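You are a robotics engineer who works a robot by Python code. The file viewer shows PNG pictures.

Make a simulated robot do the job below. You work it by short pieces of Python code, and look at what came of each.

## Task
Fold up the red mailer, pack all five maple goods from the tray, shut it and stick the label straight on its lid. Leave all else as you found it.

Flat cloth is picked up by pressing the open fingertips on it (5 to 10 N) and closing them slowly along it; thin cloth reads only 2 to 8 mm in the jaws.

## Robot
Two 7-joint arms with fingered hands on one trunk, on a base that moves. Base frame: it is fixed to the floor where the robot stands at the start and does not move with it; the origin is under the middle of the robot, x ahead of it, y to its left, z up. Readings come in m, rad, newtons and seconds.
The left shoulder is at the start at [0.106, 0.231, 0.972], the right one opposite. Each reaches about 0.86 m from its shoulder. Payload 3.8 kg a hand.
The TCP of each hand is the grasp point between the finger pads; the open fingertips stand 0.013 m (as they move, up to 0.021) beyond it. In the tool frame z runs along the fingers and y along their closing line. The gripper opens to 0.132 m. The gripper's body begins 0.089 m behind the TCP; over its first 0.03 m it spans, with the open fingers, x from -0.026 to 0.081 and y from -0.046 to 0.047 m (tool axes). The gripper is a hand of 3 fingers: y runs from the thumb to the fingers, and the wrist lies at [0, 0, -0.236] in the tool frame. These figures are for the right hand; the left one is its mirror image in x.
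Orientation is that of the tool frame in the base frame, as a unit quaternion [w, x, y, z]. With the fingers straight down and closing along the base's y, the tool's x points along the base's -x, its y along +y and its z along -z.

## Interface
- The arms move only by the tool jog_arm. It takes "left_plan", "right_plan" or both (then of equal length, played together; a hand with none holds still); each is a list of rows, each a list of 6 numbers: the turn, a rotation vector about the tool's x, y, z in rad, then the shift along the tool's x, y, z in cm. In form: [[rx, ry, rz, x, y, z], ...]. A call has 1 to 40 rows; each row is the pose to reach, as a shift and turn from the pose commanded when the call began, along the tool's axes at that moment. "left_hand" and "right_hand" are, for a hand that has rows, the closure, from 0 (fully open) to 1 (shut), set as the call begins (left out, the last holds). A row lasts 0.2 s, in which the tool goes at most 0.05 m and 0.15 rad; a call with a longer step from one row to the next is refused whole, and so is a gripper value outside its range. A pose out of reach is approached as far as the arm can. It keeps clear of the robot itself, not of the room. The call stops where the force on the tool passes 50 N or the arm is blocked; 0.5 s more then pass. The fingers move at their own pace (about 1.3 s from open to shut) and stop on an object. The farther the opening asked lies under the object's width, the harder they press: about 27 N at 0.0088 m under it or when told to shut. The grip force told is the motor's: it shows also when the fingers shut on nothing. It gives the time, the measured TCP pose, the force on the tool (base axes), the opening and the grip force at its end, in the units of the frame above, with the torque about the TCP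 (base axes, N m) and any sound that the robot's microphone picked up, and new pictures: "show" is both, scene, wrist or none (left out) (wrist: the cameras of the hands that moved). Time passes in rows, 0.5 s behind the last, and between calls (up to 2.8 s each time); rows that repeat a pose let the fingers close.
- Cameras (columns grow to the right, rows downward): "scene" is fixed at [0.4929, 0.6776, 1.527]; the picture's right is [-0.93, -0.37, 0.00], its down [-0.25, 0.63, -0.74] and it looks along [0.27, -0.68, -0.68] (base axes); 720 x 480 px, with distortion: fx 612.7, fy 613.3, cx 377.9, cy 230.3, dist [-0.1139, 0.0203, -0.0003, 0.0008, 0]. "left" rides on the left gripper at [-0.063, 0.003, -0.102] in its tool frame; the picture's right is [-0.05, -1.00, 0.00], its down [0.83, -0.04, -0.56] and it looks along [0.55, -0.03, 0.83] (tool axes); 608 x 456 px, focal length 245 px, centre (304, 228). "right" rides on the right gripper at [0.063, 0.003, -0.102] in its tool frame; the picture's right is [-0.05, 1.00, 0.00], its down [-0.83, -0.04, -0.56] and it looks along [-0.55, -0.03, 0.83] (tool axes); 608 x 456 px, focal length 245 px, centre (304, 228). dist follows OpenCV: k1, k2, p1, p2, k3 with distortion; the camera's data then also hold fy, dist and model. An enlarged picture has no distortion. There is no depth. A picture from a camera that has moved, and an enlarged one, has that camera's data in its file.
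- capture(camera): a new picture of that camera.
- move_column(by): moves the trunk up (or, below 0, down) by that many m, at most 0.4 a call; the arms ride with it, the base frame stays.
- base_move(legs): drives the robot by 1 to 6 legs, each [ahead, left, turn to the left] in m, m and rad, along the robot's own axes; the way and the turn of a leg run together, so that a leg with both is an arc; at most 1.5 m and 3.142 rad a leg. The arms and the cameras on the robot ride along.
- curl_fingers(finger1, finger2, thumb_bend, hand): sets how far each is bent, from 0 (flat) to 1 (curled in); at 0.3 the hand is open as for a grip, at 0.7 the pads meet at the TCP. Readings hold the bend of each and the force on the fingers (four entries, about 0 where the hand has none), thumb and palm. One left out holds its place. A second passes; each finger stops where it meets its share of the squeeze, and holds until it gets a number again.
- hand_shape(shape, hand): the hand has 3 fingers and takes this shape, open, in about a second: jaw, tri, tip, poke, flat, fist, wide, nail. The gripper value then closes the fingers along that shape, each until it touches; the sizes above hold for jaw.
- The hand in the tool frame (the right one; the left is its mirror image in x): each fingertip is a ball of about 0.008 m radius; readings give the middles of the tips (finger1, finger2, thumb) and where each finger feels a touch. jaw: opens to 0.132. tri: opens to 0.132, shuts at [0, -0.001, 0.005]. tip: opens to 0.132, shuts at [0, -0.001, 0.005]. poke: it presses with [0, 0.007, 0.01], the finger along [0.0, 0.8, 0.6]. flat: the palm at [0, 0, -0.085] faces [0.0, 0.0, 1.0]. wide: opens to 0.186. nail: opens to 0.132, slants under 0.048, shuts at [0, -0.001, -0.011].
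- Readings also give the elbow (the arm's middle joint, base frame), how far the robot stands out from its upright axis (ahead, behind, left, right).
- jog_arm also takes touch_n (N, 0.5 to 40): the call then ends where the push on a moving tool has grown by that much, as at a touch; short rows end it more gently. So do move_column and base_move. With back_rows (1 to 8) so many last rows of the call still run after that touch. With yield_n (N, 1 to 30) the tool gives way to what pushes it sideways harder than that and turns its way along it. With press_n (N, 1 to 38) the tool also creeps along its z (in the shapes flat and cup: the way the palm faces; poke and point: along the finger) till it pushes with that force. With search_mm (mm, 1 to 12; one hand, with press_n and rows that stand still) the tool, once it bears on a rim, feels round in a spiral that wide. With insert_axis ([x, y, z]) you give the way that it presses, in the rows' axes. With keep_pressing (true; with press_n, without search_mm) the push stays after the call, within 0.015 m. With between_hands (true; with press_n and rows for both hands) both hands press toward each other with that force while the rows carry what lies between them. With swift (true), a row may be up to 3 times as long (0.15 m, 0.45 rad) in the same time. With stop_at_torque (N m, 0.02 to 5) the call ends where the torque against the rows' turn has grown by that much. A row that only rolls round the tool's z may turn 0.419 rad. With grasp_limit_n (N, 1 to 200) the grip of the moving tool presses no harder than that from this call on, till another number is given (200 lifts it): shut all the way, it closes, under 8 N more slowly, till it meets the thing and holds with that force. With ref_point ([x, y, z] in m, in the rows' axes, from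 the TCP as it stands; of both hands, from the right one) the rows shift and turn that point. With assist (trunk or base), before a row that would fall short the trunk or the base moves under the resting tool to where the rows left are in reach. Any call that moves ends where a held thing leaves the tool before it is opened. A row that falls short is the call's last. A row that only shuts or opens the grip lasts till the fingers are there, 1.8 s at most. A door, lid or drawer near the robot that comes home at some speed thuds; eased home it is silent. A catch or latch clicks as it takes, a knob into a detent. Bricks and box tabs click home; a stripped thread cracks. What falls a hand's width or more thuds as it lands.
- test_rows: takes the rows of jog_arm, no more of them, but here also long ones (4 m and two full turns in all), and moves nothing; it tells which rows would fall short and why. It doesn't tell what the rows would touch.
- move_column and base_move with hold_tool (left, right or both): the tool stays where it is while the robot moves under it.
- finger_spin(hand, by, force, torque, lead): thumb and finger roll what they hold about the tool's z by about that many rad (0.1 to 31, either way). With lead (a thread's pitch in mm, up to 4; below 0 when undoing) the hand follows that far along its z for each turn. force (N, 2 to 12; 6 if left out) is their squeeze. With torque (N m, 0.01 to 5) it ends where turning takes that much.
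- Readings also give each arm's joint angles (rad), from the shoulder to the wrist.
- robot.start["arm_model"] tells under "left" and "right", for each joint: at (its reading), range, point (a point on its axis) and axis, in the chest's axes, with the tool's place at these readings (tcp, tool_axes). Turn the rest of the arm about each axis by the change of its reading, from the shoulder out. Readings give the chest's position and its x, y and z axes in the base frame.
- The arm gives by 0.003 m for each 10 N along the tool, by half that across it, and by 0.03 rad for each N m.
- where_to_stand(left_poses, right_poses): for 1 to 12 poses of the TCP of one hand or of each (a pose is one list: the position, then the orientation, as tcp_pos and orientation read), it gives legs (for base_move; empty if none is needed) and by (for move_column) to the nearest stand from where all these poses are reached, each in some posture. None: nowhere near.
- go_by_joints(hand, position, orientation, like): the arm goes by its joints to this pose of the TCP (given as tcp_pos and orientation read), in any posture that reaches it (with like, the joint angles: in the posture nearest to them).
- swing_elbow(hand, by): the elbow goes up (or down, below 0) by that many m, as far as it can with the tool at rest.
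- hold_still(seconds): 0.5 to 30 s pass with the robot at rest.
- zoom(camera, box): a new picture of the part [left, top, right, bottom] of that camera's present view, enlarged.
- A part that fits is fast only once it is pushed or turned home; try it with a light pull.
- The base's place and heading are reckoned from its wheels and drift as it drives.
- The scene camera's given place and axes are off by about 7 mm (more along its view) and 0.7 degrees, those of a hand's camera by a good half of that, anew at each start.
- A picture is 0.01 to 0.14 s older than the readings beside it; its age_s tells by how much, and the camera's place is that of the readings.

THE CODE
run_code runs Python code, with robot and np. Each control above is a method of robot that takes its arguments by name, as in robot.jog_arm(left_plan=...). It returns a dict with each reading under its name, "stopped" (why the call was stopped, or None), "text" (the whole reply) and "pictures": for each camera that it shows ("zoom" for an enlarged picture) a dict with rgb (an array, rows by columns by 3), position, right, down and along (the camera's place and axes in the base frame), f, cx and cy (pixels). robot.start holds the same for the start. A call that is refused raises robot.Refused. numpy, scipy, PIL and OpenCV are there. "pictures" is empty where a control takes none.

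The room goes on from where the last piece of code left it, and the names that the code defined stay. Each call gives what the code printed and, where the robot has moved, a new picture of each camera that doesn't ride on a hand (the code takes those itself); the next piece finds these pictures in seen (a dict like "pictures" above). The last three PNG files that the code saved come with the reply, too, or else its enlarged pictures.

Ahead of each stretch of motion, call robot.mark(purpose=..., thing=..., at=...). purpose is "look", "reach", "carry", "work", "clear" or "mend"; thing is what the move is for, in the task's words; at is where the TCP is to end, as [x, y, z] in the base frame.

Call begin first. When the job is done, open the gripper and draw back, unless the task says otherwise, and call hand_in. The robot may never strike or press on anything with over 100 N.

Request:
begin()

```text
The code runs in /workdir/runs/start0.
time_s: 0.0
left_tcp_pos: [0.4278, 0.0969, 1.0872]
left_orientation: [-0.001, -0.001, 1.0, 0.0]
left_ft_force: [0.0, 0.6, -0.2]
left_torque: [-0.01, -0.01, 0.01]
left_grip_width: 0.1318
left_grip_force: 0.1
left_shape: jaw
left_bend: [0.3, 0.3, 0.3]
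left_finger forces: [0.1, 0.0, 0.1, 0.0, 0.0, 0.0]
left_fingertips: [[-0.0122, 0.0737, 0.0049], [0.0121, 0.0737, 0.0055], [0.0007, -0.0734, 0.0042]]
left_joint angles: [2.882, 1.025, -1.354, 1.492, -0.874, 2.011, -0.302]
left_elbow: [0.3289, 0.3389, 1.1814]
right_tcp_pos: [0.3821, -0.2149, 1.0473]
right_orientation: [0.001, 0.001, 1.0, 0.001]
right_ft_force: [0.4, 0.1, 0.3]
right_torque: [0.0, -0.03, 0.02]
right_grip_width: 0.1321
right_grip_force: 0.1
right_shape: jaw
right_bend: [0.3, 0.3, 0.3]
right_finger forces: [0.1, 0.0, 0.1, 0.1, 0.0, 0.0]
right_fingertips: [[0.0113, 0.0733, 0.004], [-0.0117, 0.0742, 0.0047], [0.0004, -0.0751, 0.0041]]
right_joint angles: [2.861, 1.44, -1.356, 1.868, 2.318, -2.011, -0.351]
right_elbow: [0.2733, -0.4553, 1.1393]
trunk travel left (down, up): [-0.25, 0.232]
robot x, y, heading: [-0.0003, 0.0009, -0.002]
stands out: [0.516, 0.298, 0.409, 0.521]
chest position: [0.0634, 0.0006, 0.9551]
chest axes: [[0.8159, 0.0, -0.5782], [0.0, 1.0, 0.0], [0.5782, 0.0, 0.8159]]
at 0 s; pictures: scene
```

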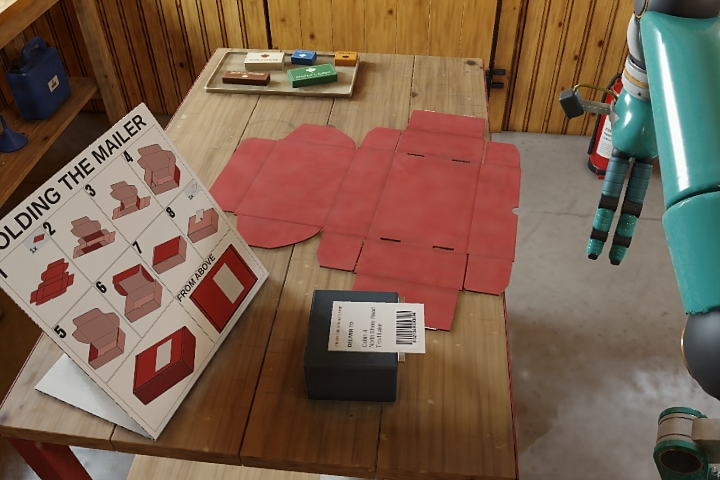

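```python
from PIL import Image
import json
def save(p,name):
    Image.fromarray(np.asarray(p['rgb']).astype(np.uint8)).save(name)
print({k:(v if k!='pictures' else None) for k,v in robot.start.items() if k!='text'})
r=robot.zoom(camera='scene',box=[0,100,280,440]); save(r['pictures']['zoom'],'z1.png')
print(r['text'])
r=robot.zoom(camera='scene',box=[190,90,540,340]); save(r['pictures']['zoom'],'z2.png')
r=robot.zoom(camera='scene',box=[195,30,375,110]); save(r['pictures']['zoom'],'z3.png')
```

```text
{'stopped': None, 'time_s': 0.0, 'left_tcp_pos': [0.4278, 0.0969, 1.0872], 'left_orientation': [-0.001, -0.001, 1.0, 0.0], 'left_ft_force': [0.0, 0.6, -0.2], 'left_torque': [-0.01, -0.01, 0.01], 'left_grip_width': 0.1318, 'left_grip_force': 0.1, 'left_shape': 'jaw', 'left_bend': [0.3, 0.3, 0.3], 'left_finger forces': [0.1, 0.0, 0.1, 0.0, 0.0, 0.0], 'left_fingertips': [[-0.0122, 0.0737, 0.0049], [0.0121, 0.0737, 0.0055], [0.0007, -0.0734, 0.0042]], 'left_joint angles': [2.882, 1.025, -1.354, 1.492, -0.874, 2.011, -0.302], 'left_elbow': [0.3289, 0.3389, 1.1814], 'right_tcp_pos': [0.3821, -0.2149, 1.0473], 'right_orientation': [0.001, 0.001, 1.0, 0.001], 'right_ft_force': [0.4, 0.1, 0.3], 'right_torque': [0.0, -0.03, 0.02], 'right_grip_width': 0.1321, 'right_grip_force': 0.1, 'right_shape': 'jaw', 'right_bend': [0.3, 0.3, 0.3], 'right_finger forces': [0.1, 0.0, 0.1, 0.1, 0.0, 0.0], 'right_fingertips': [[0.0113, 0.0733, 0.004], [-0.0117, 0.0742, 0.0047], [0.0004, -0.0751, 0.0041]], 'right_joint angles': [2.861, 1.44, -1.356, 1.868, 2.318, -2.011, -0.351], 'right_elbow': [0.2733, -0.4553, 1.1393], 'trunk travel left (down, up)': [-0.25, 0.232], 'robot x, y, heading': [-0.0003, 0.0009, -0.002], 'stands out': [0.516, 0.298, 0.409, 0.521], 'chest position': [0.0634, 0.0006, 0.9551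], 'chest axes': [[0.8159, 0.0, -0.5782], [0.0, 1.0, 0.0], [0.5782, 0.0, 0.8159]], 'pictures': None, 'arm_model': {'left': {'at': [2.88119, 1.02521, -1.3549, 1.49278, -0.87406, 2.00992, -0.30212], 'range': [[-1.15192, 2.96706], [-0.40143, 2.56563], [-2.56563, 2.56563], [0.03491, 2.51327], [-2.86234, 2.86234], [-2.00713, 2.00713], [-3.00197, 3.00197]], 'point': [[0.02, 0.1739, 0.0], [0.0253, 0.2311, 0.0383], [0.0439, 0.2717, 0.1241], [0.0862, 0.3399, 0.3371], [0.0896, 0.272, 0.4101], [0.0845, 0.0972, 0.5118], [0.1163, 0.0972, 0.4669]], 'axis': [[0.0, -0.9553, -0.2955], [-0.9663, -0.0761, 0.246], [-0.1927, -0.42, -0.8868], [0.9804, -0.1194, -0.1565], [0.025, 0.8641, -0.5027], [0.7789, 0.2984, 0.5516], [-0.5778, -0.0005, 0.8162]], 'slides': [False, False, False, False, False, False, False], 'tcp': [0.2211, 0.0973, 0.3189], 'tool_axes': [[-0.8162, -0.0009, -0.5778], [-0.0011, 1.0, -0.0001], [0.5778, 0.0005, -0.8162]]}, 'right': {'at': [2.86007, 1.4392, -1.35699, 1.86803, 2.31815, -2.0101, -0.35046], 'range': [[-1.15192, 2.96706], [-0.40143, 2.56563], [-2.56563, 2.56563], [0.03491, 2.51327], [-2.86234, 2.86234], [-2.00713, 2.00713], [-3.00197, 3.00197]], 'point': [[0.02, -0.1739, 0.0], [0.0257, -0.2311, 0.0382], [0.0369, -0.3035, 0.1013], [0.0644, -0.4531, 0.2707], [0.0687, -0.3876, 0.3458], [0.0701, -0.2155, 0.4523], [0.102, -0.2155, 0.4074]], 'axis': [[0.0, -0.9553, 0.2955], [0.9606, -0.0821, -0.2655], [0.1162, -0.749, 0.6523], [-0.9923, -0.0593, 0.1088], [0.0069, 0.8503, 0.5263], [0.7652, -0.3433, 0.5446], [0.5797, -0.0005, -0.8148]], 'slides': [False, False, False, False, False, False, False], 'tcp': [0.2071, -0.2156, 0.2597], 'tool_axes': [[-0.8148, -0.0001, -0.5797], [0.0002, 1.0, -0.0005], [0.5797, -0.0005, -0.8148]]}}}
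1.34 times; it has an f, cx and cy of its own
at 0 s; pictures: z1.png, z2.png, z3.png
```

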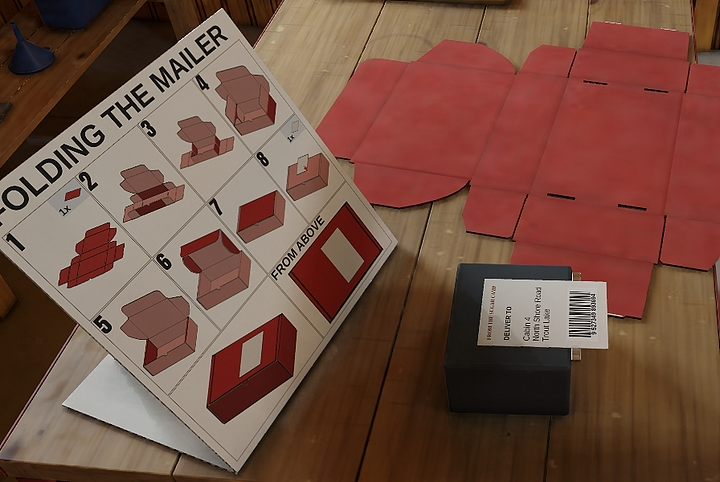

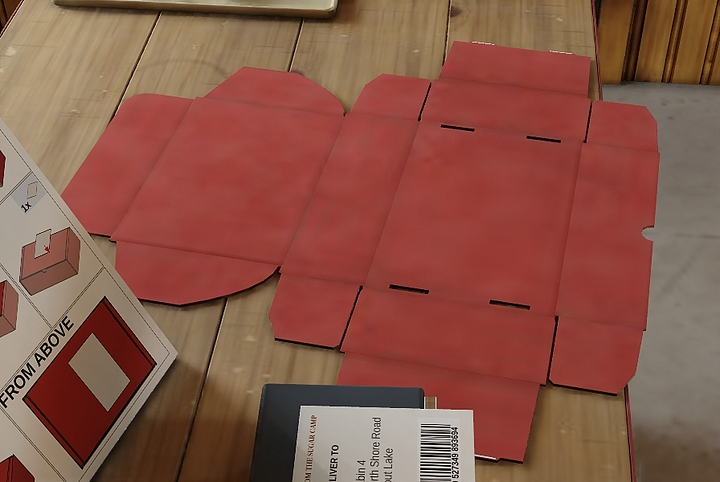

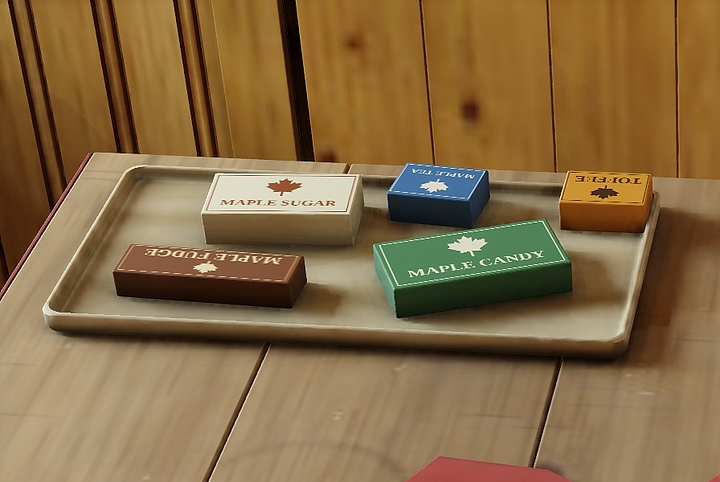

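```python
r=robot.zoom(camera='scene',box=[10,190,130,320]); save(r['pictures']['zoom'],'z1.png')
r=robot.zoom(camera='scene',box=[100,130,230,280]); save(r['pictures']['zoom'],'z2.png')
r=robot.zoom(camera='scene',box=[50,240,200,380]); save(r['pictures']['zoom'],'z3.png')
```

```text
at 0 s; pictures: z1.png, z2.png, z3.png
```

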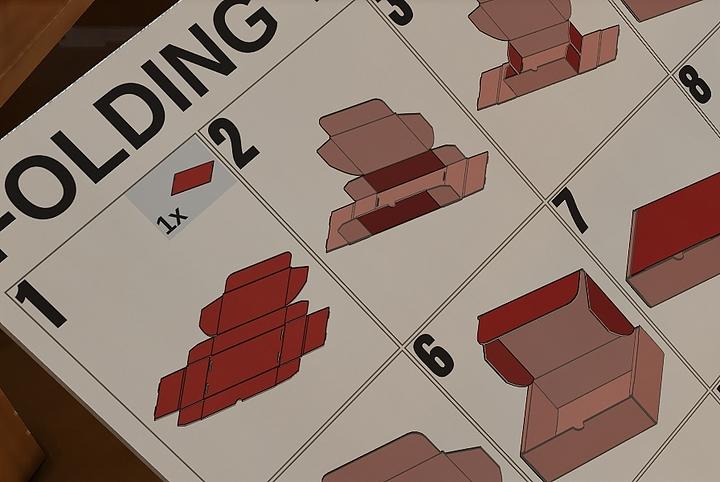

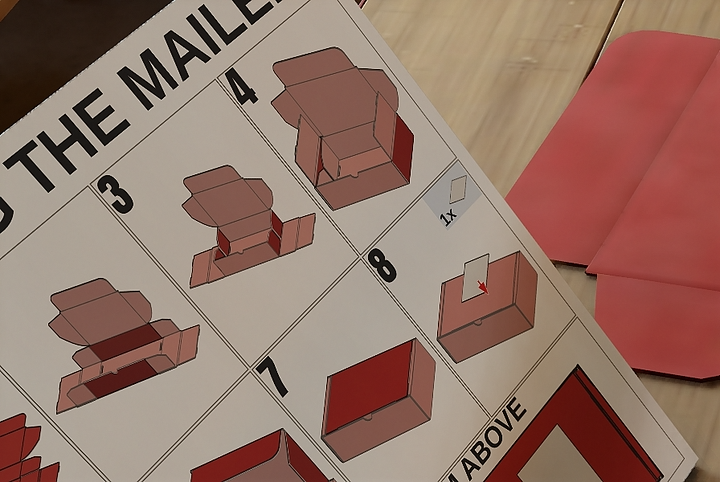

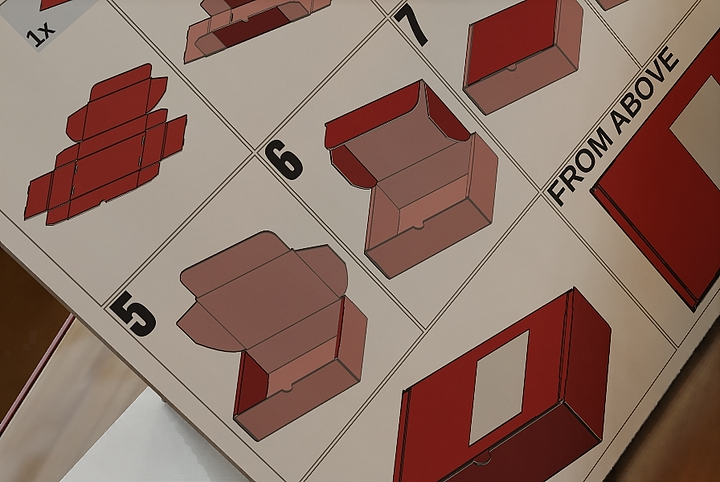

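```python
r=robot.zoom(camera='scene',box=[120,230,275,410]); save(r['pictures']['zoom'],'z1.png')
L0=robot.capture(camera='left')['pictures']['left']; save(L0,'l.png')
R0=robot.capture(camera='right')['pictures']['right']; save(R0,'r.png')
S0=robot.capture(camera='scene')['pictures']['scene']
for p in (L0,R0,S0): print({k:v for k,v in p.items() if k!='rgb'})
```

```text
{'position': array([0.4919, 0.0999, 1.1892]), 'right': array([ 5.280e-02, -9.986e-01, -5.000e-04]), 'down': array([-0.8302, -0.0442,  0.5558]), 'along': array([-0.555 , -0.0288, -0.8314]), 'f': 244.8, 'cx': 304.0, 'cy': 228.0, 'age_s': 0.053}
{'position': array([ 0.3196, -0.2134,  1.1506]), 'right': array([5.230e-02, 9.987e-01, 3.000e-04]), 'down': array([ 0.8295, -0.0436,  0.5568]), 'along': array([ 0.5561, -0.0289, -0.8307]), 'f': 244.8, 'cx': 304.0, 'cy': 228.0, 'age_s': 0.056}
{'position': array([0.4929, 0.6776, 1.527 ]), 'right': array([-0.9293, -0.3692,  0.    ]), 'down': array([-0.2501,  0.6296, -0.7355]), 'along': array([ 0.2716, -0.6836, -0.6775]), 'f': 612.7, 'cx': 377.9, 'cy': 230.3, 'fy': 613.3, 'dist': array([-0.1139,  0.0203, -0.0003,  0.0008,  0.    ]), 'model': 'radial', 'age_s': 0.086}
at 0 s; pictures: z1.png, l.png, r.png
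```

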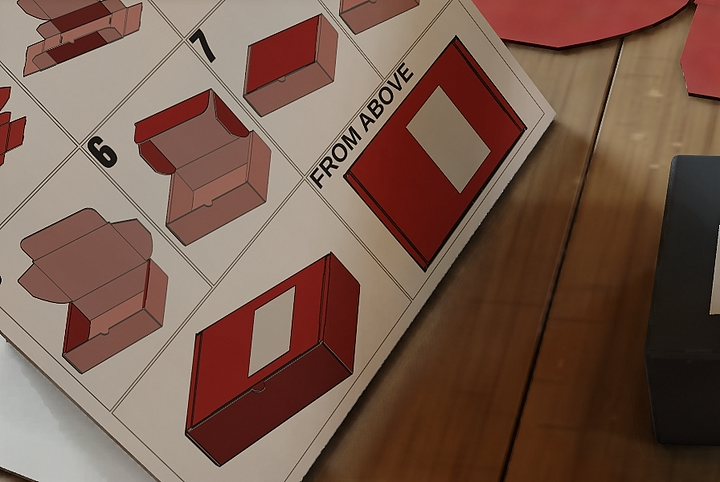

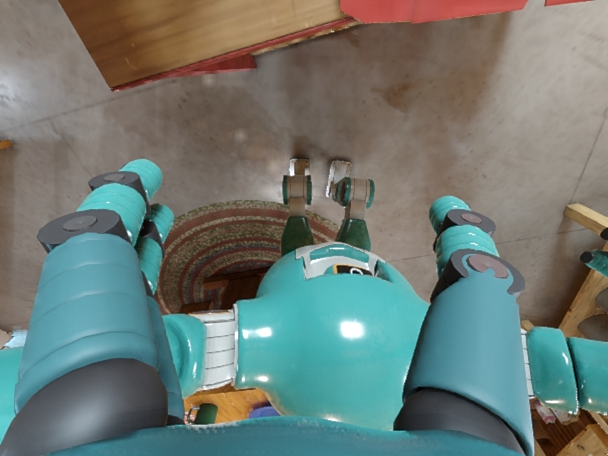

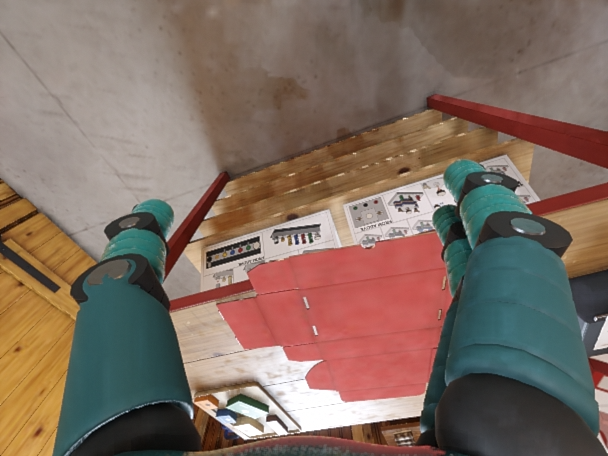

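```python
import cv2
from scipy.spatial.transform import Rotation as Rot
def ray(p,u,v):
    f=p['f']; fy=p.get('fy',f)
    if p.get('dist') is not None and np.any(np.array(p.get('dist'))!=0):
        K=np.array([[f,0,p['cx']],[0,fy,p['cy']],[0,0,1.]])
        xy=cv2.undistortPoints(np.array([[[u,v]]],float),K,np.array(p['dist'],float))[0,0]
    else: xy=[(u-p['cx'])/f,(v-p['cy'])/fy]
    d=np.array(p['along'])+xy[0]*np.array(p['right'])+xy[1]*np.array(p['down'])
    return np.array(p['position'],float),d/np.linalg.norm(d)
def onz(p,u,v,z):
    o,d=ray(p,u,v); return o+d*(z-o[2])/d[2]
def proj(p,X):
    X=np.atleast_2d(X)-np.array(p['position'])
    c=np.stack([X@np.array(p['right']),X@np.array(p['down']),X@np.array(p['along'])],1)
    x=c[:,0]/c[:,2];y=c[:,1]/c[:,2]
    if p.get('dist') is not None:
        k1,k2,p1,p2,k3=p['dist'];r2=x*x+y*y;s=1+k1*r2+k2*r2*r2+k3*r2**3
        x,y=x*s+2*p1*x*y+p2*(r2+2*x*x),y*s+p1*(r2+2*y*y)+2*p2*x*y
    return np.stack([p['cx']+p['f']*x,p['cy']+p.get('fy',p['f'])*y],1)
def tri(*obs):
    A=np.zeros((3,3));b=np.zeros(3);rs=[]
    for p,u,v in obs:
        o,d=ray(p,u,v);M=np.eye(3)-np.outer(d,d);A+=M;b+=M@o;rs.append((o,M))
    X=np.linalg.solve(A,b)
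    return X,[float(np.linalg.norm(M@(X-o))) for o,M in rs]
np.set_printoptions(precision=4,suppress=True,linewidth=160)
ZR=robot.zoom(camera='right',box=[200,220,460,400])['pictures']['zoom']; save(ZR,'z1.png')
ZS1=robot.zoom(camera='scene',box=[335,95,535,215])['pictures']['zoom']; save(ZS1,'z2.png')
ZS2=robot.zoom(camera='scene',box=[310,200,530,340])['pictures']['zoom']; save(ZS2,'z3.png')
for p in (ZR,ZS1,ZS2): print({k:v for k,v in p.items() if k!='rgb'},p['rgb'].shape)
```

```text
{'position': array([ 0.3196, -0.2134,  1.1506]), 'right': array([0.0523, 0.9987, 0.0003]), 'down': array([ 0.8295, -0.0436,  0.5568]), 'along': array([ 0.5561, -0.0289, -0.8307]), 'f': 572.5, 'cx': 243.2, 'cy': 36.2, 'age_s': 0.056} (456, 608, 3)
{'position': array([0.4929, 0.6776, 1.527 ]), 'right': array([-0.9293, -0.3692,  0.    ]), 'down': array([-0.2501,  0.6296, -0.7355]), 'along': array([ 0.2716, -0.6836, -0.6775]), 'f': 2181.4, 'cx': 153.6, 'cy': 511.9, 'age_s': 0.086} (482, 720, 3)
{'position': array([0.4929, 0.6776, 1.527 ]), 'right': array([-0.9293, -0.3692,  0.    ]), 'down': array([-0.2501,  0.6296, -0.7355]), 'along': array([ 0.2716, -0.6836, -0.6775]), 'f': 1987.9, 'cx': 221.4, 'cy': 110.8, 'age_s': 0.086} (482, 720, 3)
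at 0 s; pictures: z1.png, z2.png, z3.png
```

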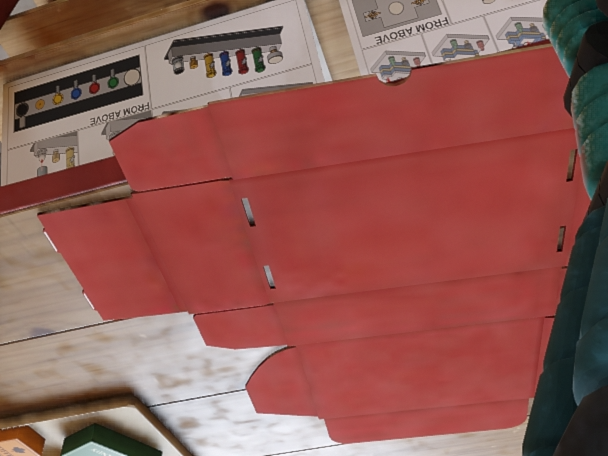

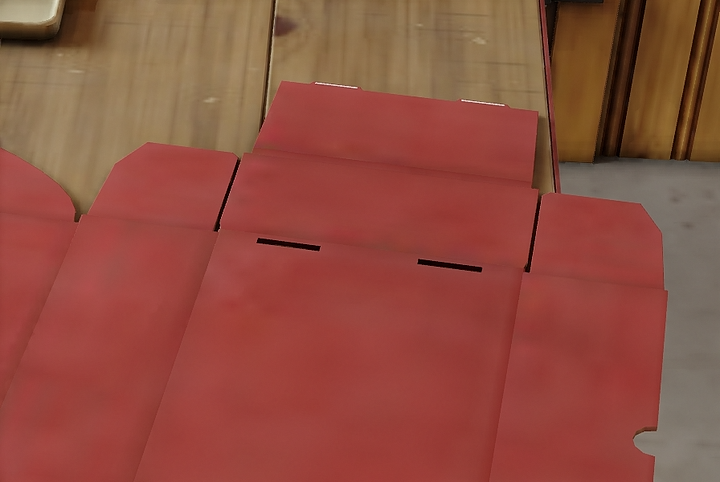

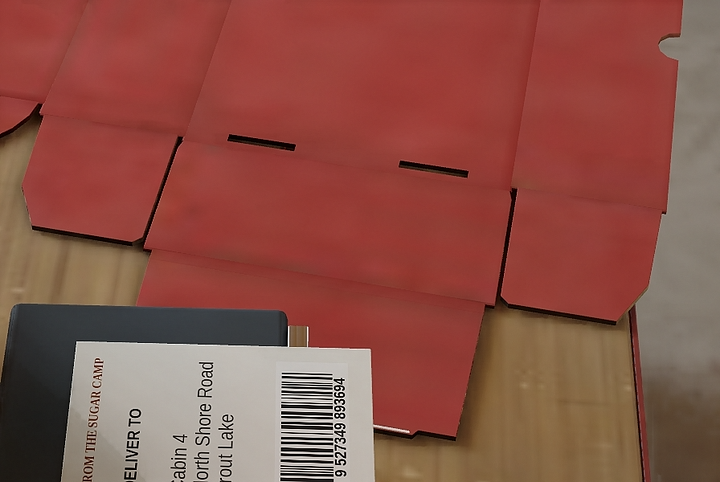

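```python
for n,a,b in [('RF',(ZR,249,212),(ZS1,450,265)),('RB',(ZR,270,277),(ZS1,288,244)),('LF',(ZR,571,165),(ZS2,434,169)),('LB',(ZR,560,239),(ZS2,262,143)),
  ('Rend F',(ZR,38,214),(ZS1,538,111)),('Rend B',(ZR,103,320),(ZS1,282,82)),('notch',(ZR,394,83),(ZS1,633,441))]:
    print(n,tri(a,b))
ZL=robot.zoom(camera='left',box=[320,0,608,100])['pictures']['zoom']; save(ZL,'z1.png')
ZS3=robot.zoom(camera='scene',box=[195,110,375,260])['pictures']['zoom']; save(ZS3,'z2.png')
ZS4=robot.zoom(camera='scene',box=[290,270,460,410])['pictures']['zoom']; save(ZS4,'z3.png')
```

```text
RF (array([ 0.6871, -0.229 ,  0.855 ]), [0.0027356183010338576, 0.0027356183010338675])
RB (array([ 0.7711, -0.2145,  0.8562]), [0.002182880169070793, 0.002182880169070842])
LF (array([0.6464, 0.0078, 0.8582]), [0.004802441153406806, 0.004802441153406784])
LB (array([0.7305, 0.0213, 0.8587]), [0.0037503151510346784, 0.003750315151034654])
Rend F (array([ 0.6836, -0.397 ,  0.8512]), [0.0015145146733014636, 0.0015145146733013572])
Rend B (array([ 0.8295, -0.371 ,  0.854 ]), [0.00024181547942844626, 0.00024181547942849754])
notch (array([ 0.5668, -0.1271,  0.8533]), [0.004751062061954117, 0.004751062061954091])
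at 0 s; pictures: z1.png, z2.png, z3.png
```

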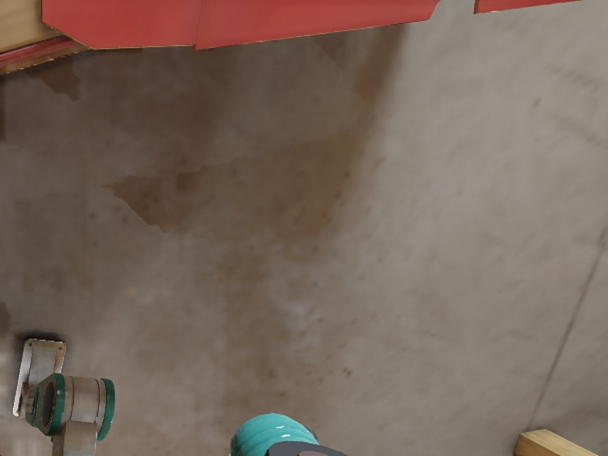

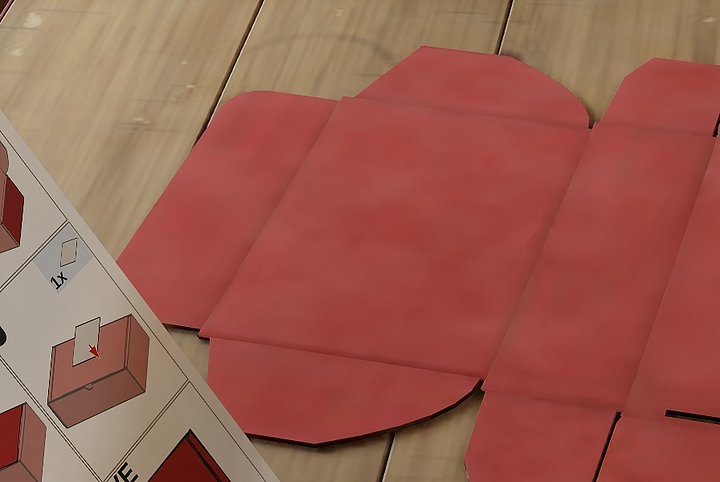

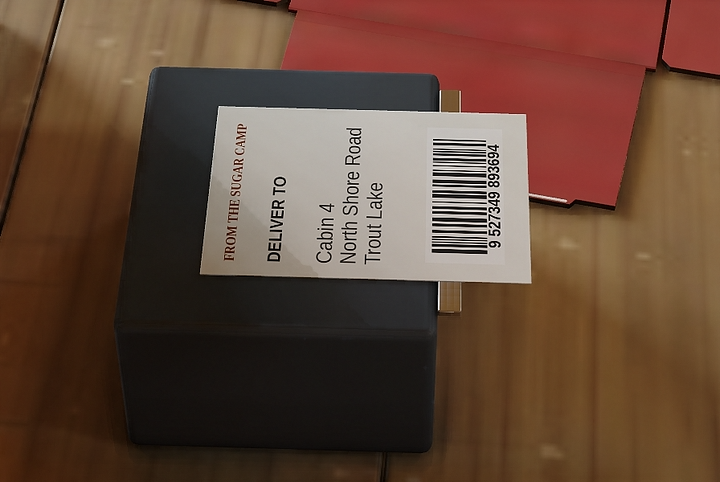

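```python
from PIL import ImageDraw
def ortho(p,z,xr,yr,res=0.001,grid=0.05,O=None,ang=0):
    # image: up=+x, left=+y (in the frame O, ang)
    xs=np.arange(xr[1],xr[0],-res); ys=np.arange(yr[1],yr[0],-res)
    X,Y=np.meshgrid(xs,ys,indexing='ij')
    c,s=np.cos(ang),np.sin(ang); O=np.zeros(2) if O is None else O
    P=np.stack([O[0]+c*X.ravel()-s*Y.ravel(),O[1]+s*X.ravel()+c*Y.ravel(),np.full(X.size,z)],1)
    uv=proj(p,P).reshape(X.shape+(2,)).astype(np.float32)
    im=cv2.remap(np.asarray(p['rgb']).astype(np.uint8),uv[...,0],uv[...,1],cv2.INTER_CUBIC)
    im=Image.fromarray(im); d=ImageDraw.Draw(im,'RGBA')
    if grid:
        for x in np.arange(np.ceil(xr[0]/grid)*grid,xr[1],grid):
            r=(xr[1]-x)/res; d.line([(0,r),(im.size[0],r)],fill=(255,255,255,70)); d.text((2,r),'%.2f'%x,fill=(255,255,0,255))
        for y in np.arange(np.ceil(yr[0]/grid)*grid,yr[1],grid):
            r=(yr[1]-y)/res; d.line([(r,0),(r,im.size[1])],fill=(255,255,255,70)); d.text((r+1,2),'%.2f'%y,fill=(255,255,0,255))
    return im
ortho(S0,0.854,(0.35,1.4),(-0.75,0.6),res=0.00125).save('o1.png')
```

```text
at 0 s; pictures: o1.png
```

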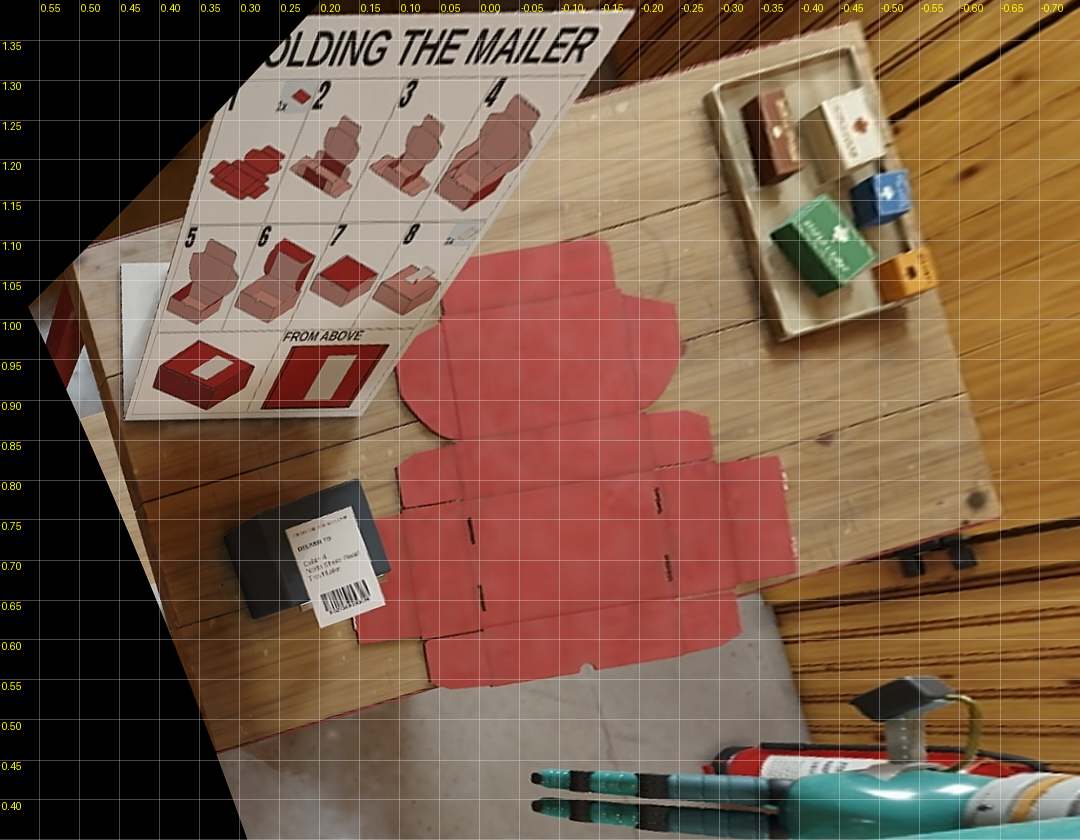

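```python
Za=robot.zoom(camera='scene',box=[400,255,520,335])['pictures']['zoom']; save(Za,'z1.png')
Zb=robot.zoom(camera='scene',box=[390,100,510,180])['pictures']['zoom']; save(Zb,'z2.png')
Zc=robot.zoom(camera='scene',box=[300,215,420,295])['pictures']['zoom']; save(Zc,'z3.png')
```

```text
at 0 s; pictures: z1.png, z2.png, z3.png
```

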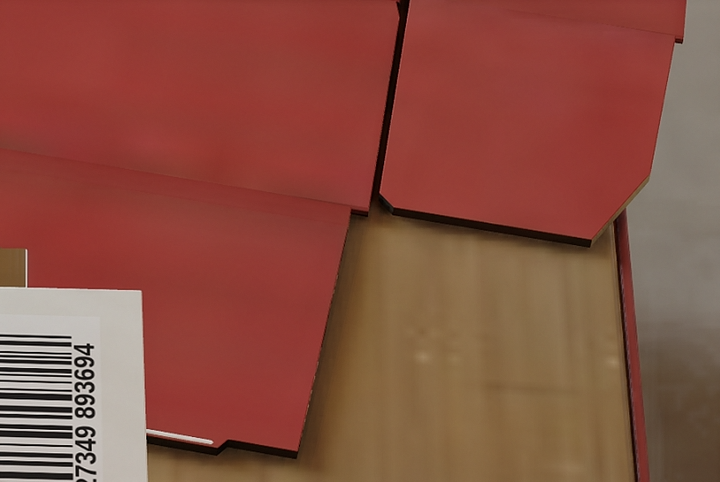

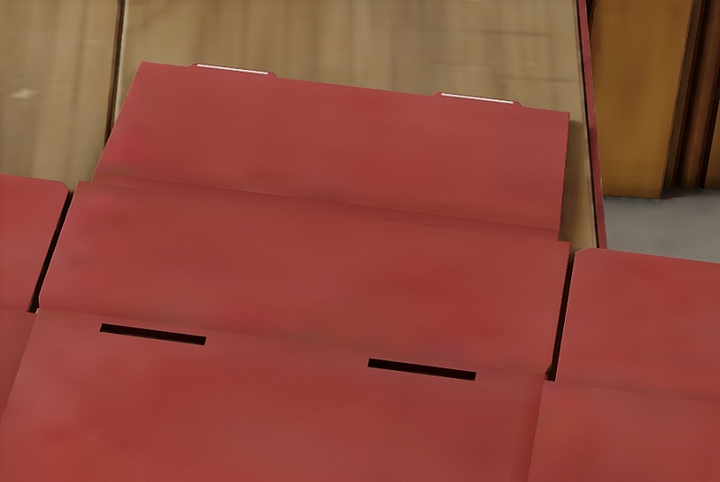

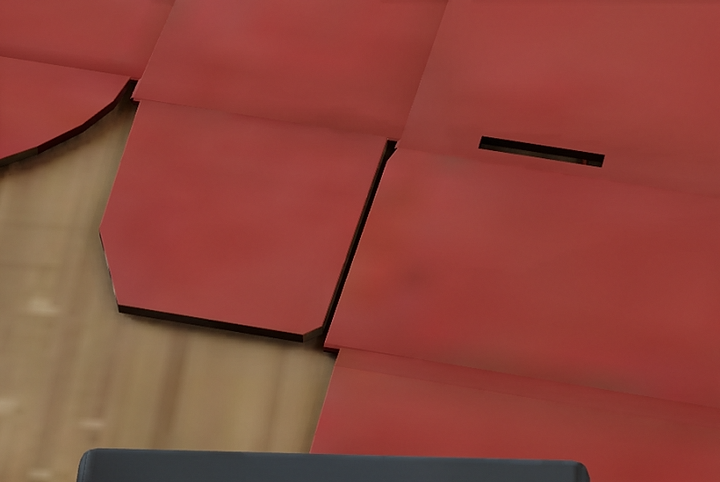

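```python
ZM=robot.zoom(camera='scene',box=[300,105,530,258])['pictures']['zoom']
zt=0.854
sl=[onz(ZS1,450,265,zt),onz(ZS1,288,244,zt),onz(ZS2,434,169,zt),onz(ZS2,262,143,zt)]
sl=np.array(sl);print(sl)
O=sl.mean(0)[:2]; v=(sl[2]+sl[3]-sl[0]-sl[1])[:2]; ang=np.arctan2(-v[0],v[1]); v2=(sl[1]+sl[3]-sl[0]-sl[2])[:2]
print(O,np.degrees(ang),np.degrees(np.arctan2(v2[1],v2[0])))
def toM(P,O_=None,a=None):
    O_=O if O_ is None else O_; a=ang if a is None else a
    P=np.array(P,float); d=P[...,:2]-O_[:2]; c,s=np.cos(a),np.sin(a)
    return np.concatenate([np.stack([c*d[...,0]+s*d[...,1],-s*d[...,0]+c*d[...,1]],-1),P[...,2:]],-1)
pts={'R inner end F':(Zb,570,112),'R inner end B':(Zb,141,62),'R outer end F':(Zb,570,242),'R outer end B':(Zb,79,181),'R inner start F':(Zb,559,241),'R inner start B':(Zb,95,182),
'R spine F':(Zb,560,231),'R base F':(Zb,546,374),'R base B':(Zb,39,309),'R tabF a':(Zb,437,92),'R tabF b':(Zb,519,101),'R tabB a':(Zb,193,63),'R tabB b':(Zb,273,72),
'R slotF a':(Zb,369,359),'R slotF b':(Zb,475,380),'R slotB a':(Zb,101,323),'R slotB b':(Zb,205,345),
'L inner end F':(Za,298,450),'L outer end F':(Za,368,209),'L inner start F':(Za,351,208),'L outer end B':(Zc,324,345),'L inner start B':(Zc,339,348),'L base B':(Zc,397,146),'L base F':(ZS2,511,188),'L tab':(Za,218,447),
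'LF ear a':(Za,392,207),'LF ear b':(Za,592,240),'LF ear c':(Za,650,175),'LF ear d':(Za,675,36),'LF wall top':(Za,683,38),
'LB ear a':(Zc,303,335),'LB ear b':(Zc,119,304),'LB ear c':(Zc,100,232),'LB ear d':(Zc,140,101),'LB wall top':(Zc,133,97),
'RF wall top':(ZS1,667,291),'RF ear c':(ZS1,662,232),'RF ear b':(ZS1,641,204),'RF ear a':(ZS1,546,193),'RB ear a':(ZS1,233,152),'RB ear b':(ZS1,148,142),'RB ear c':(ZS1,116,164),'RB wall top':(ZS1,80,215),
'lid R back':(ZS3,590,127),'lid R front':(ZS3,343,96),'lid L front':(ZS3,199,334),'lid L back':(ZS3,481,378),'dustR a':(ZS3,422,45),'dustR b':(ZS3,514,56),'dustR 0':(ZS3,355,97),'dustL a':(ZS3,316,443),'dustL 0':(ZS3,210,338),'tuck R':(ZS3,225,98),'tuck R2':(ZS3,260,91),'tuck edge':(ZS3,118,260),'notch':(ZS1,633,441)}
for k,(p,u,v) in pts.items(): print(k,toM(onz(p,u,v,zt))[:2])
ortho(ZM,zt,(-0.17,0.2),(-0.2,0.3),res=0.0005,O=O,ang=ang)
ortho(S0,zt,(-0.2,0.45),(-0.35,0.4),res=0.00075,O=O,ang=ang).save('o1.png')
```

```text
[[ 0.6895 -0.2341  0.854 ]
 [ 0.7738 -0.2206  0.854 ]
 [ 0.6517 -0.0008  0.854 ]
 [ 0.7356  0.0129  0.854 ]]
[ 0.7126 -0.1107] 9.2624642679313 9.177676689839876
R inner end F [-0.0746 -0.2761]
R inner end B [ 0.0739 -0.2763]
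R outer end F [-0.0815 -0.1977]
R outer end B [ 0.0812 -0.1985]
R inner start F [-0.0779 -0.1975]
R inner start B [ 0.0759 -0.1991]
R spine F [-0.0777 -0.2034]
R base F [-0.0805 -0.1236]
R base B [ 0.0801 -0.1238]
R tabF a [-0.0288 -0.279 ]
R tabF b [-0.0569 -0.2794]
R tabB a [ 0.0562 -0.2795]
R tabB b [ 0.0281 -0.2797]
R slotF a [-0.0258 -0.1196]
R slotF b [-0.0593 -0.1157]
R slotB a [ 0.0595 -0.1206]
R slotB b [ 0.0255 -0.116 ]
L inner end F [-0.074   0.2774]
L outer end F [-0.0812  0.1995]
L inner start F [-0.0771  0.2   ]
L outer end B [0.0822 0.1991]
L inner start B [0.0783 0.1993]
L base B [0.0809 0.1242]
L base F [-0.0804  0.1233]
L tab [-0.0558  0.2805]
LF ear a [-0.0869  0.1975]
LF ear b [-0.136   0.1978]
LF ear c [-0.1485  0.1731]
LF ear d [-0.1519  0.1227]
LF wall top [-0.154  0.123]
LB ear a [0.0882 0.1969]
LB ear b [0.1367 0.1964]
LB ear c [0.1489 0.1725]
LB ear d [0.1528 0.1219]
LB wall top [0.1551 0.1208]
RF wall top [-0.1537 -0.1196]
RF ear c [-0.1487 -0.1715]
RF ear b [-0.1365 -0.1953]
RF ear a [-0.0857 -0.1947]
RB ear a [ 0.0873 -0.1975]
RB ear b [ 0.1355 -0.1972]
RB ear c [ 0.148 -0.172]
RB wall top [ 0.1557 -0.1205]
lid R back [ 0.1566 -0.1153]
lid R front [ 0.3116 -0.1147]
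lid L front [0.3124 0.1117]
lid L back [0.1578 0.1129]
dustR a [ 0.2817 -0.1794]
dustR b [ 0.2216 -0.1797]
dustR 0 [ 0.3041 -0.1152]
dustL a [0.2242 0.1764]
dustL 0 [0.3056 0.1134]
tuck R [ 0.3812 -0.0972]
tuck R2 [ 0.3631 -0.1089]
tuck edge [0.3798 0.0631]
notch [-0.1434  0.0029]
at 0 s; pictures: o1.png
```

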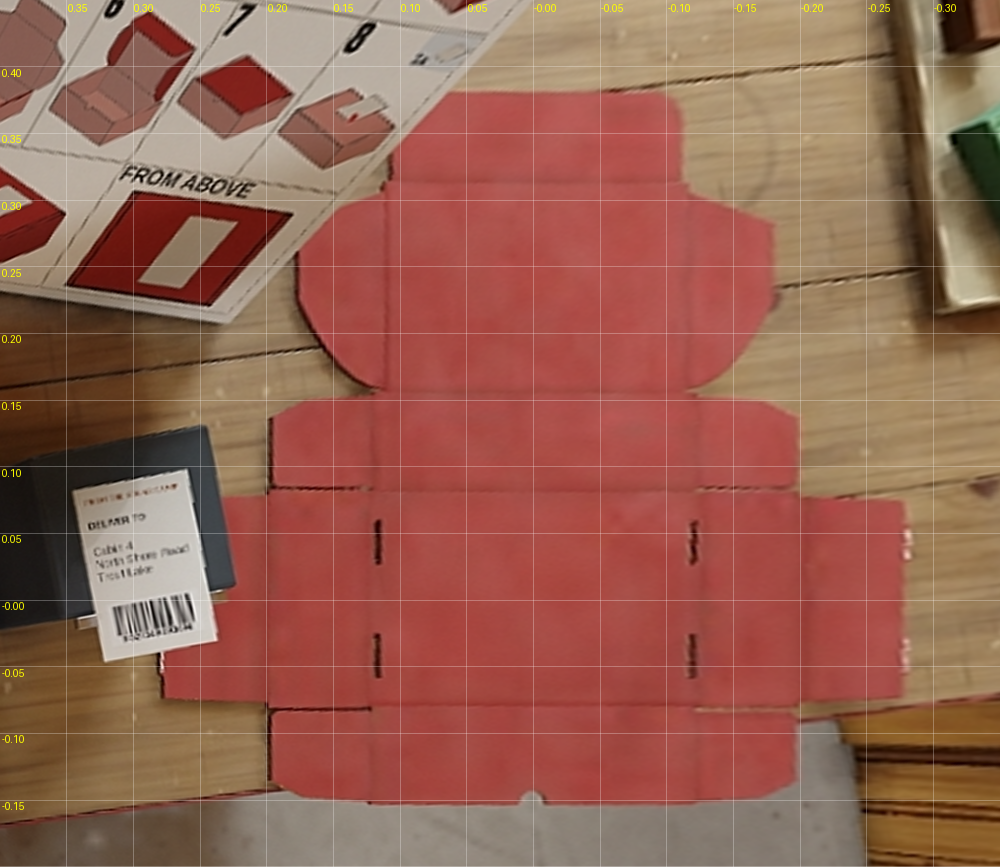

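```python
Zh=robot.zoom(camera='scene',box=[520,40,720,280])['pictures']['zoom']; save(Zh,'z1.png')
ZT=robot.zoom(camera='scene',box=[212,35,368,105])['pictures']['zoom']; save(ZT,'z2.png')
ZRT=robot.zoom(camera='right',box=[180,370,320,456])['pictures']['zoom']; save(ZRT,'z3.png')
# finger outline in right tool frame
def q2R(q): return Rot.from_quat([q[1],q[2],q[3],q[0]]).as_matrix()
def R2q(R):
    q=Rot.from_matrix(R).as_quat(); return [float(q[3]),float(q[0]),float(q[1]),float(q[2])]
Rr=q2R(robot.start['right_orientation']); pr=np.array(robot.start['right_tcp_pos'])
def toolplane(u,v,x):
    o,d=ray(R0,u,v); o=Rr.T@(o-pr); d=Rr.T@d; return o+d*(x-o[0])/d[0]
for n,u,v,x in [('thumb tip',153,215,0),('th dist joint',135,228,0.009),('th mid joint',110,270,0.011),('th prox',120,440,0.011),('f tip',465,178,0.012),('f dist joint',492,180,0.021),('f mid',524,228,0.023),('f prox',515,420,0.023)]:
    print(n,toolplane(u,v,x))
# dispenser
zT=0.851
b1=onz(ZS4,130,443,zT); b2=onz(ZS4,432,451,zT); print(b1,b2)
for z in (0.93,0.94,0.95,0.96): print(z,onz(ZS4,116,325,z),onz(ZS4,436,335,z),onz(ZS4,152,68,z),onz(ZS4,438,74,z))
print('table',[onz(S0,u,v,zT) for u,v in [(484,59),(517,478),(505,300),(217,48),(0,425),(240,466)]])
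print('board',onz(S0,155,440,zT),onz(S0,269,276,zT))
```

```text
thumb tip [ 0.     -0.082   0.0084]
th dist joint [ 0.009  -0.0721 -0.0183]
th mid joint [ 0.011 -0.063 -0.046]
th prox [ 0.011  -0.0323 -0.0889]
f tip [0.012  0.0781 0.0105]
f dist joint [ 0.021   0.0731 -0.013 ]
f mid [ 0.023   0.0585 -0.0488]
f prox [ 0.023   0.0267 -0.0909]
[0.73   0.3205 0.851 ] [0.6254 0.2825 0.851 ]
0.93 [0.7272 0.3229 0.93  ] [0.6242 0.2863 0.93  ] [0.7675 0.2127 0.93  ] [0.6646 0.1751 0.93  ]
0.94 [0.7233 0.3288 0.94  ] [0.622  0.2929 0.94  ] [0.7629 0.2205 0.94  ] [0.6617 0.1836 0.94  ]
0.95 [0.7194 0.3348 0.95  ] [0.6198 0.2994 0.95  ] [0.7583 0.2283 0.95  ] [0.6588 0.192  0.95  ]
0.96 [0.7155 0.3407 0.96  ] [0.6176 0.306  0.96  ] [0.7537 0.2361 0.96  ] [0.6559 0.2004 0.96  ]
table [array([ 0.7513, -0.6557,  0.851 ]), array([0.4598, 0.3274, 0.851 ]), array([0.5365, 0.0664, 0.851 ]), array([ 1.3787, -0.4748,  0.851 ]), array([1.0742, 0.5096, 0.851 ]), array([0.7638, 0.4325, 0.851 ])]
board [0.8769 0.4443 0.851 ] [0.8794 0.1511 0.851 ]
at 0 s; pictures: z1.png, z2.png, z3.png
```

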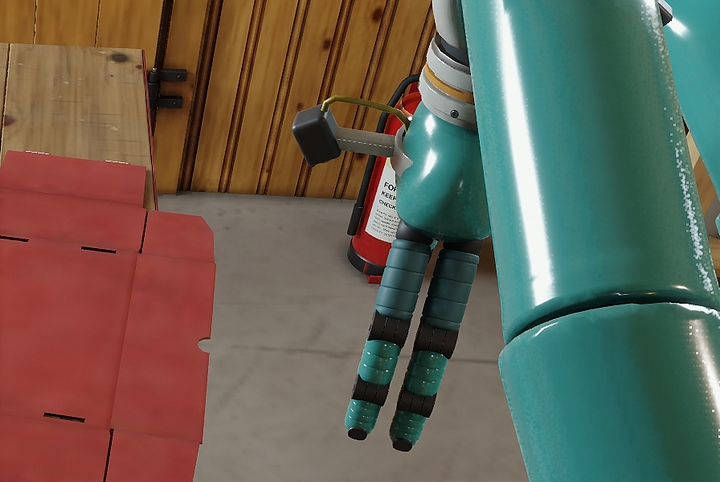

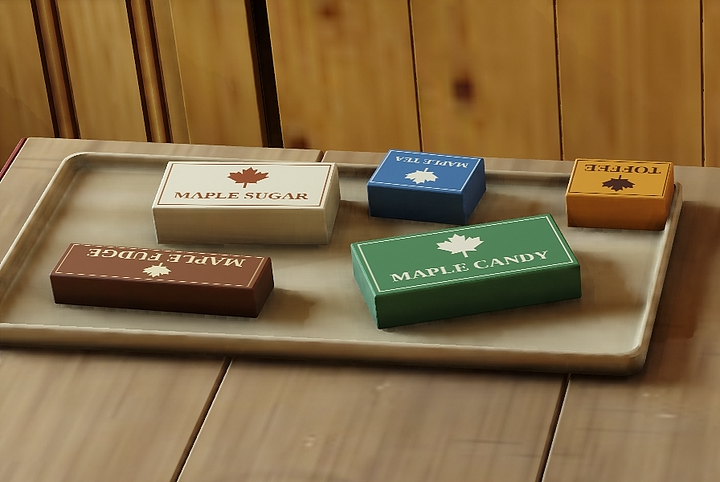

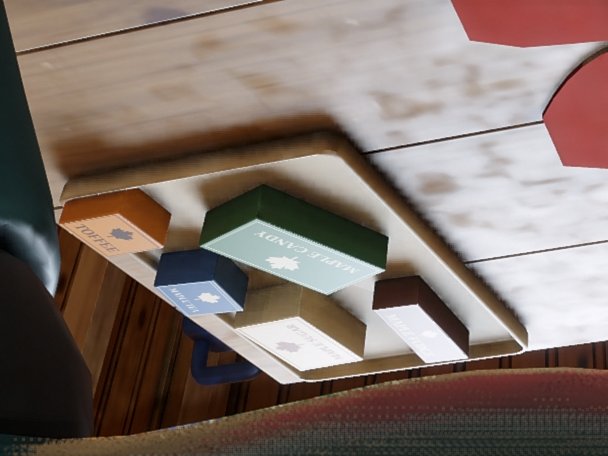

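```python
from scipy.optimize import least_squares
AM=robot.start['arm_model']
def rotv(v): return Rot.from_rotvec(v).as_matrix()
def Rx(d): return rotv([np.radians(d),0,0])
def Ry(d): return rotv([0,np.radians(d),0])
def Rz(d): return rotv([0,0,np.radians(d)])
def _rod(a,t):
    K=np.array([[0,-a[2],a[1]],[a[2],0,-a[0]],[-a[1],a[0],0]]); return np.eye(3)+np.sin(t)*K+(1-np.cos(t))*K@K
_AM={h:dict(at=np.array(AM[h]['at']),pt=np.array(AM[h]['point']),ax=np.array(AM[h]['axis'])/np.linalg.norm(AM[h]['axis'],axis=1)[:,None],rg=np.array(AM[h]['range']),tcp=np.array(AM[h]['tcp']),R=Rot.from_matrix(np.array(AM[h]['tool_axes']).T).as_matrix()) for h in ('left','right')}
def fk(h,q,chest):
    m=_AM[h]; R,t=chest[1].copy(),chest[0].copy(); pts=[];axs=[]
    for i in range(7):
        pts.append(R@m['pt'][i]+t); axs.append(R@m['ax'][i])
        Ri=_rod(m['ax'][i],q[i]-m['at'][i]); t=t+R@(m['pt'][i]-Ri@m['pt'][i]); R=R@Ri
    return R@m['tcp']+t,R@m['R'],np.array(pts),np.array(axs)
def chest_of(r): return np.array(r['chest position']),np.array(r['chest axes']).T
for h in ('left','right'):
    p,R,pts,_=fk(h,robot.start[h+'_joint angles'],chest_of(robot.start)); print(p,R2q(R),pts[[1,3,5]])
def ik(h,p,R,chest,q0,it=150,mid=0.0):
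    m=_AM[h]; q=np.array(q0,float); lo,hi=m['rg'][:,0]+0.01,m['rg'][:,1]-0.01
    for k in range(it):
        pp,RR,pts,axs=fk(h,q,chest)
        e=np.r_[p-pp,0.25*Rot.from_matrix(R@RR.T).as_rotvec()]
        if np.linalg.norm(e)<2e-4: break
        J=np.vstack([np.cross(axs,pp-pts).T,0.25*axs.T]); W=np.ones(7)
        for _ in range(3):
            Jw=J*W; dq=W*(Jw.T@np.linalg.solve(Jw@Jw.T+2e-4*np.eye(6),e))
            bad=((q<=lo)&(dq<0))|((q>=hi)&(dq>0))
            if not bad.any(): break
            W[bad]=0
        q=np.clip(q+dq*min(1,0.25/ (np.abs(dq).max()+1e-9)),lo,hi)
    return q,np.linalg.norm(e),pts
TO=np.array([0.4598,0.3274]); TA=np.arctan2(0.2915,0.9831)
toT=lambda P: toM(P,TO,TA)
print('TA',np.degrees(TA))
print('wall foot',[toT(onz(S0,u,v,0.0)) for u,v in [(492,131),(590,136)]])
print('disp',toT([[0.73,0.3205,0],[0.6254,0.2825,0],[0.769,0.209,0],[0.666,0.171,0]]))
print('label',[toT(onz(ZS4,u,v,0.928)) for u,v in [(218,106),(526,114),(531,283),(200,275)]])
print('board',toT([[0.8769,0.4443,0],[0.8794,0.1511,0]]))
print('tray',[toT(onz(S0,u,v,0.865)) for u,v in [(205,88),(351,94),(359,54),(226,50)]])
print('mailer',toT([O[0],O[1],0]),'robot',toT([0,0,0]))
for n,a,b in [('candy',(ZT,352,243),(ZRT,386,267)),('candy',(ZT,549,214),(ZRT,326,294)),('candy',(ZT,580,263),(ZRT,257,217)),('candy',(ZT,549,214),(ZRT,200,246)),('candy',(ZT,378,294),(ZRT,386,267)),('candy',(ZT,352,243),(ZRT,326,294))]:
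    X,e=tri(a,b); print(n,toT(X),e[0])
```

```text
[0.428  0.0979 1.088 ] [8.427842420977672e-05, -0.0003289101101906129, 0.9999999240670507, 0.000191262069181698] [[0.1062 0.2317 0.9717]
 [0.3285 0.3404 1.1805]
 [0.4279 0.0979 1.3244]]
[ 0.3824 -0.2153  1.0477] [0.0016861939795236721, -0.00031670817083421225, 0.9999985202932737, -0.00012592482361448358] [[ 0.1064 -0.2305  0.9714]
 [ 0.2722 -0.4527  1.1388]
 [ 0.3816 -0.2152  1.2841]]
TA 16.515671443120898
wall foot [array([-0.1718, -2.0269,  0.    ]), array([-0.614 , -2.0336,  0.    ])]
disp [[ 0.2571 -0.0834  0.    ]
 [ 0.146  -0.0901  0.    ]
 [ 0.2628 -0.2014  0.    ]
 [ 0.1532 -0.2086  0.    ]]
label [array([ 0.2348, -0.1824,  0.928 ]), array([ 0.1188, -0.1889,  0.928 ]), array([ 0.1144, -0.112 ,  0.928 ]), array([ 0.23  , -0.1049,  0.928 ])]
board [[ 0.4331 -0.0065  0.    ]
 [ 0.3522 -0.2883  0.    ]]
tray [array([ 0.6119, -0.8106,  0.865 ]), array([ 0.2909, -0.8083,  0.865 ]), array([ 0.295, -0.994,  0.865]), array([ 0.6169, -0.9929,  0.865 ])]
mailer [ 0.1179 -0.4919  0.    ] robot [-0.5339 -0.1832  0.    ]
candy [ 0.4313 -0.841   0.8849] 0.012397677500690764
candy [ 0.334  -0.8241  0.9227] 0.0036843112866944646
candy [ 0.3287 -0.8721  0.8775] 0.0005319711709528328
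candy [ 0.3512 -0.922   0.8774] 0.001480256955412313
candy [ 0.4188 -0.8301  0.8785] 0.0003541625335579882
candy [ 0.4419 -0.8817  0.8782] 0.0011174260476220401
at 0 s; pictures: none, as the robot has not moved
```

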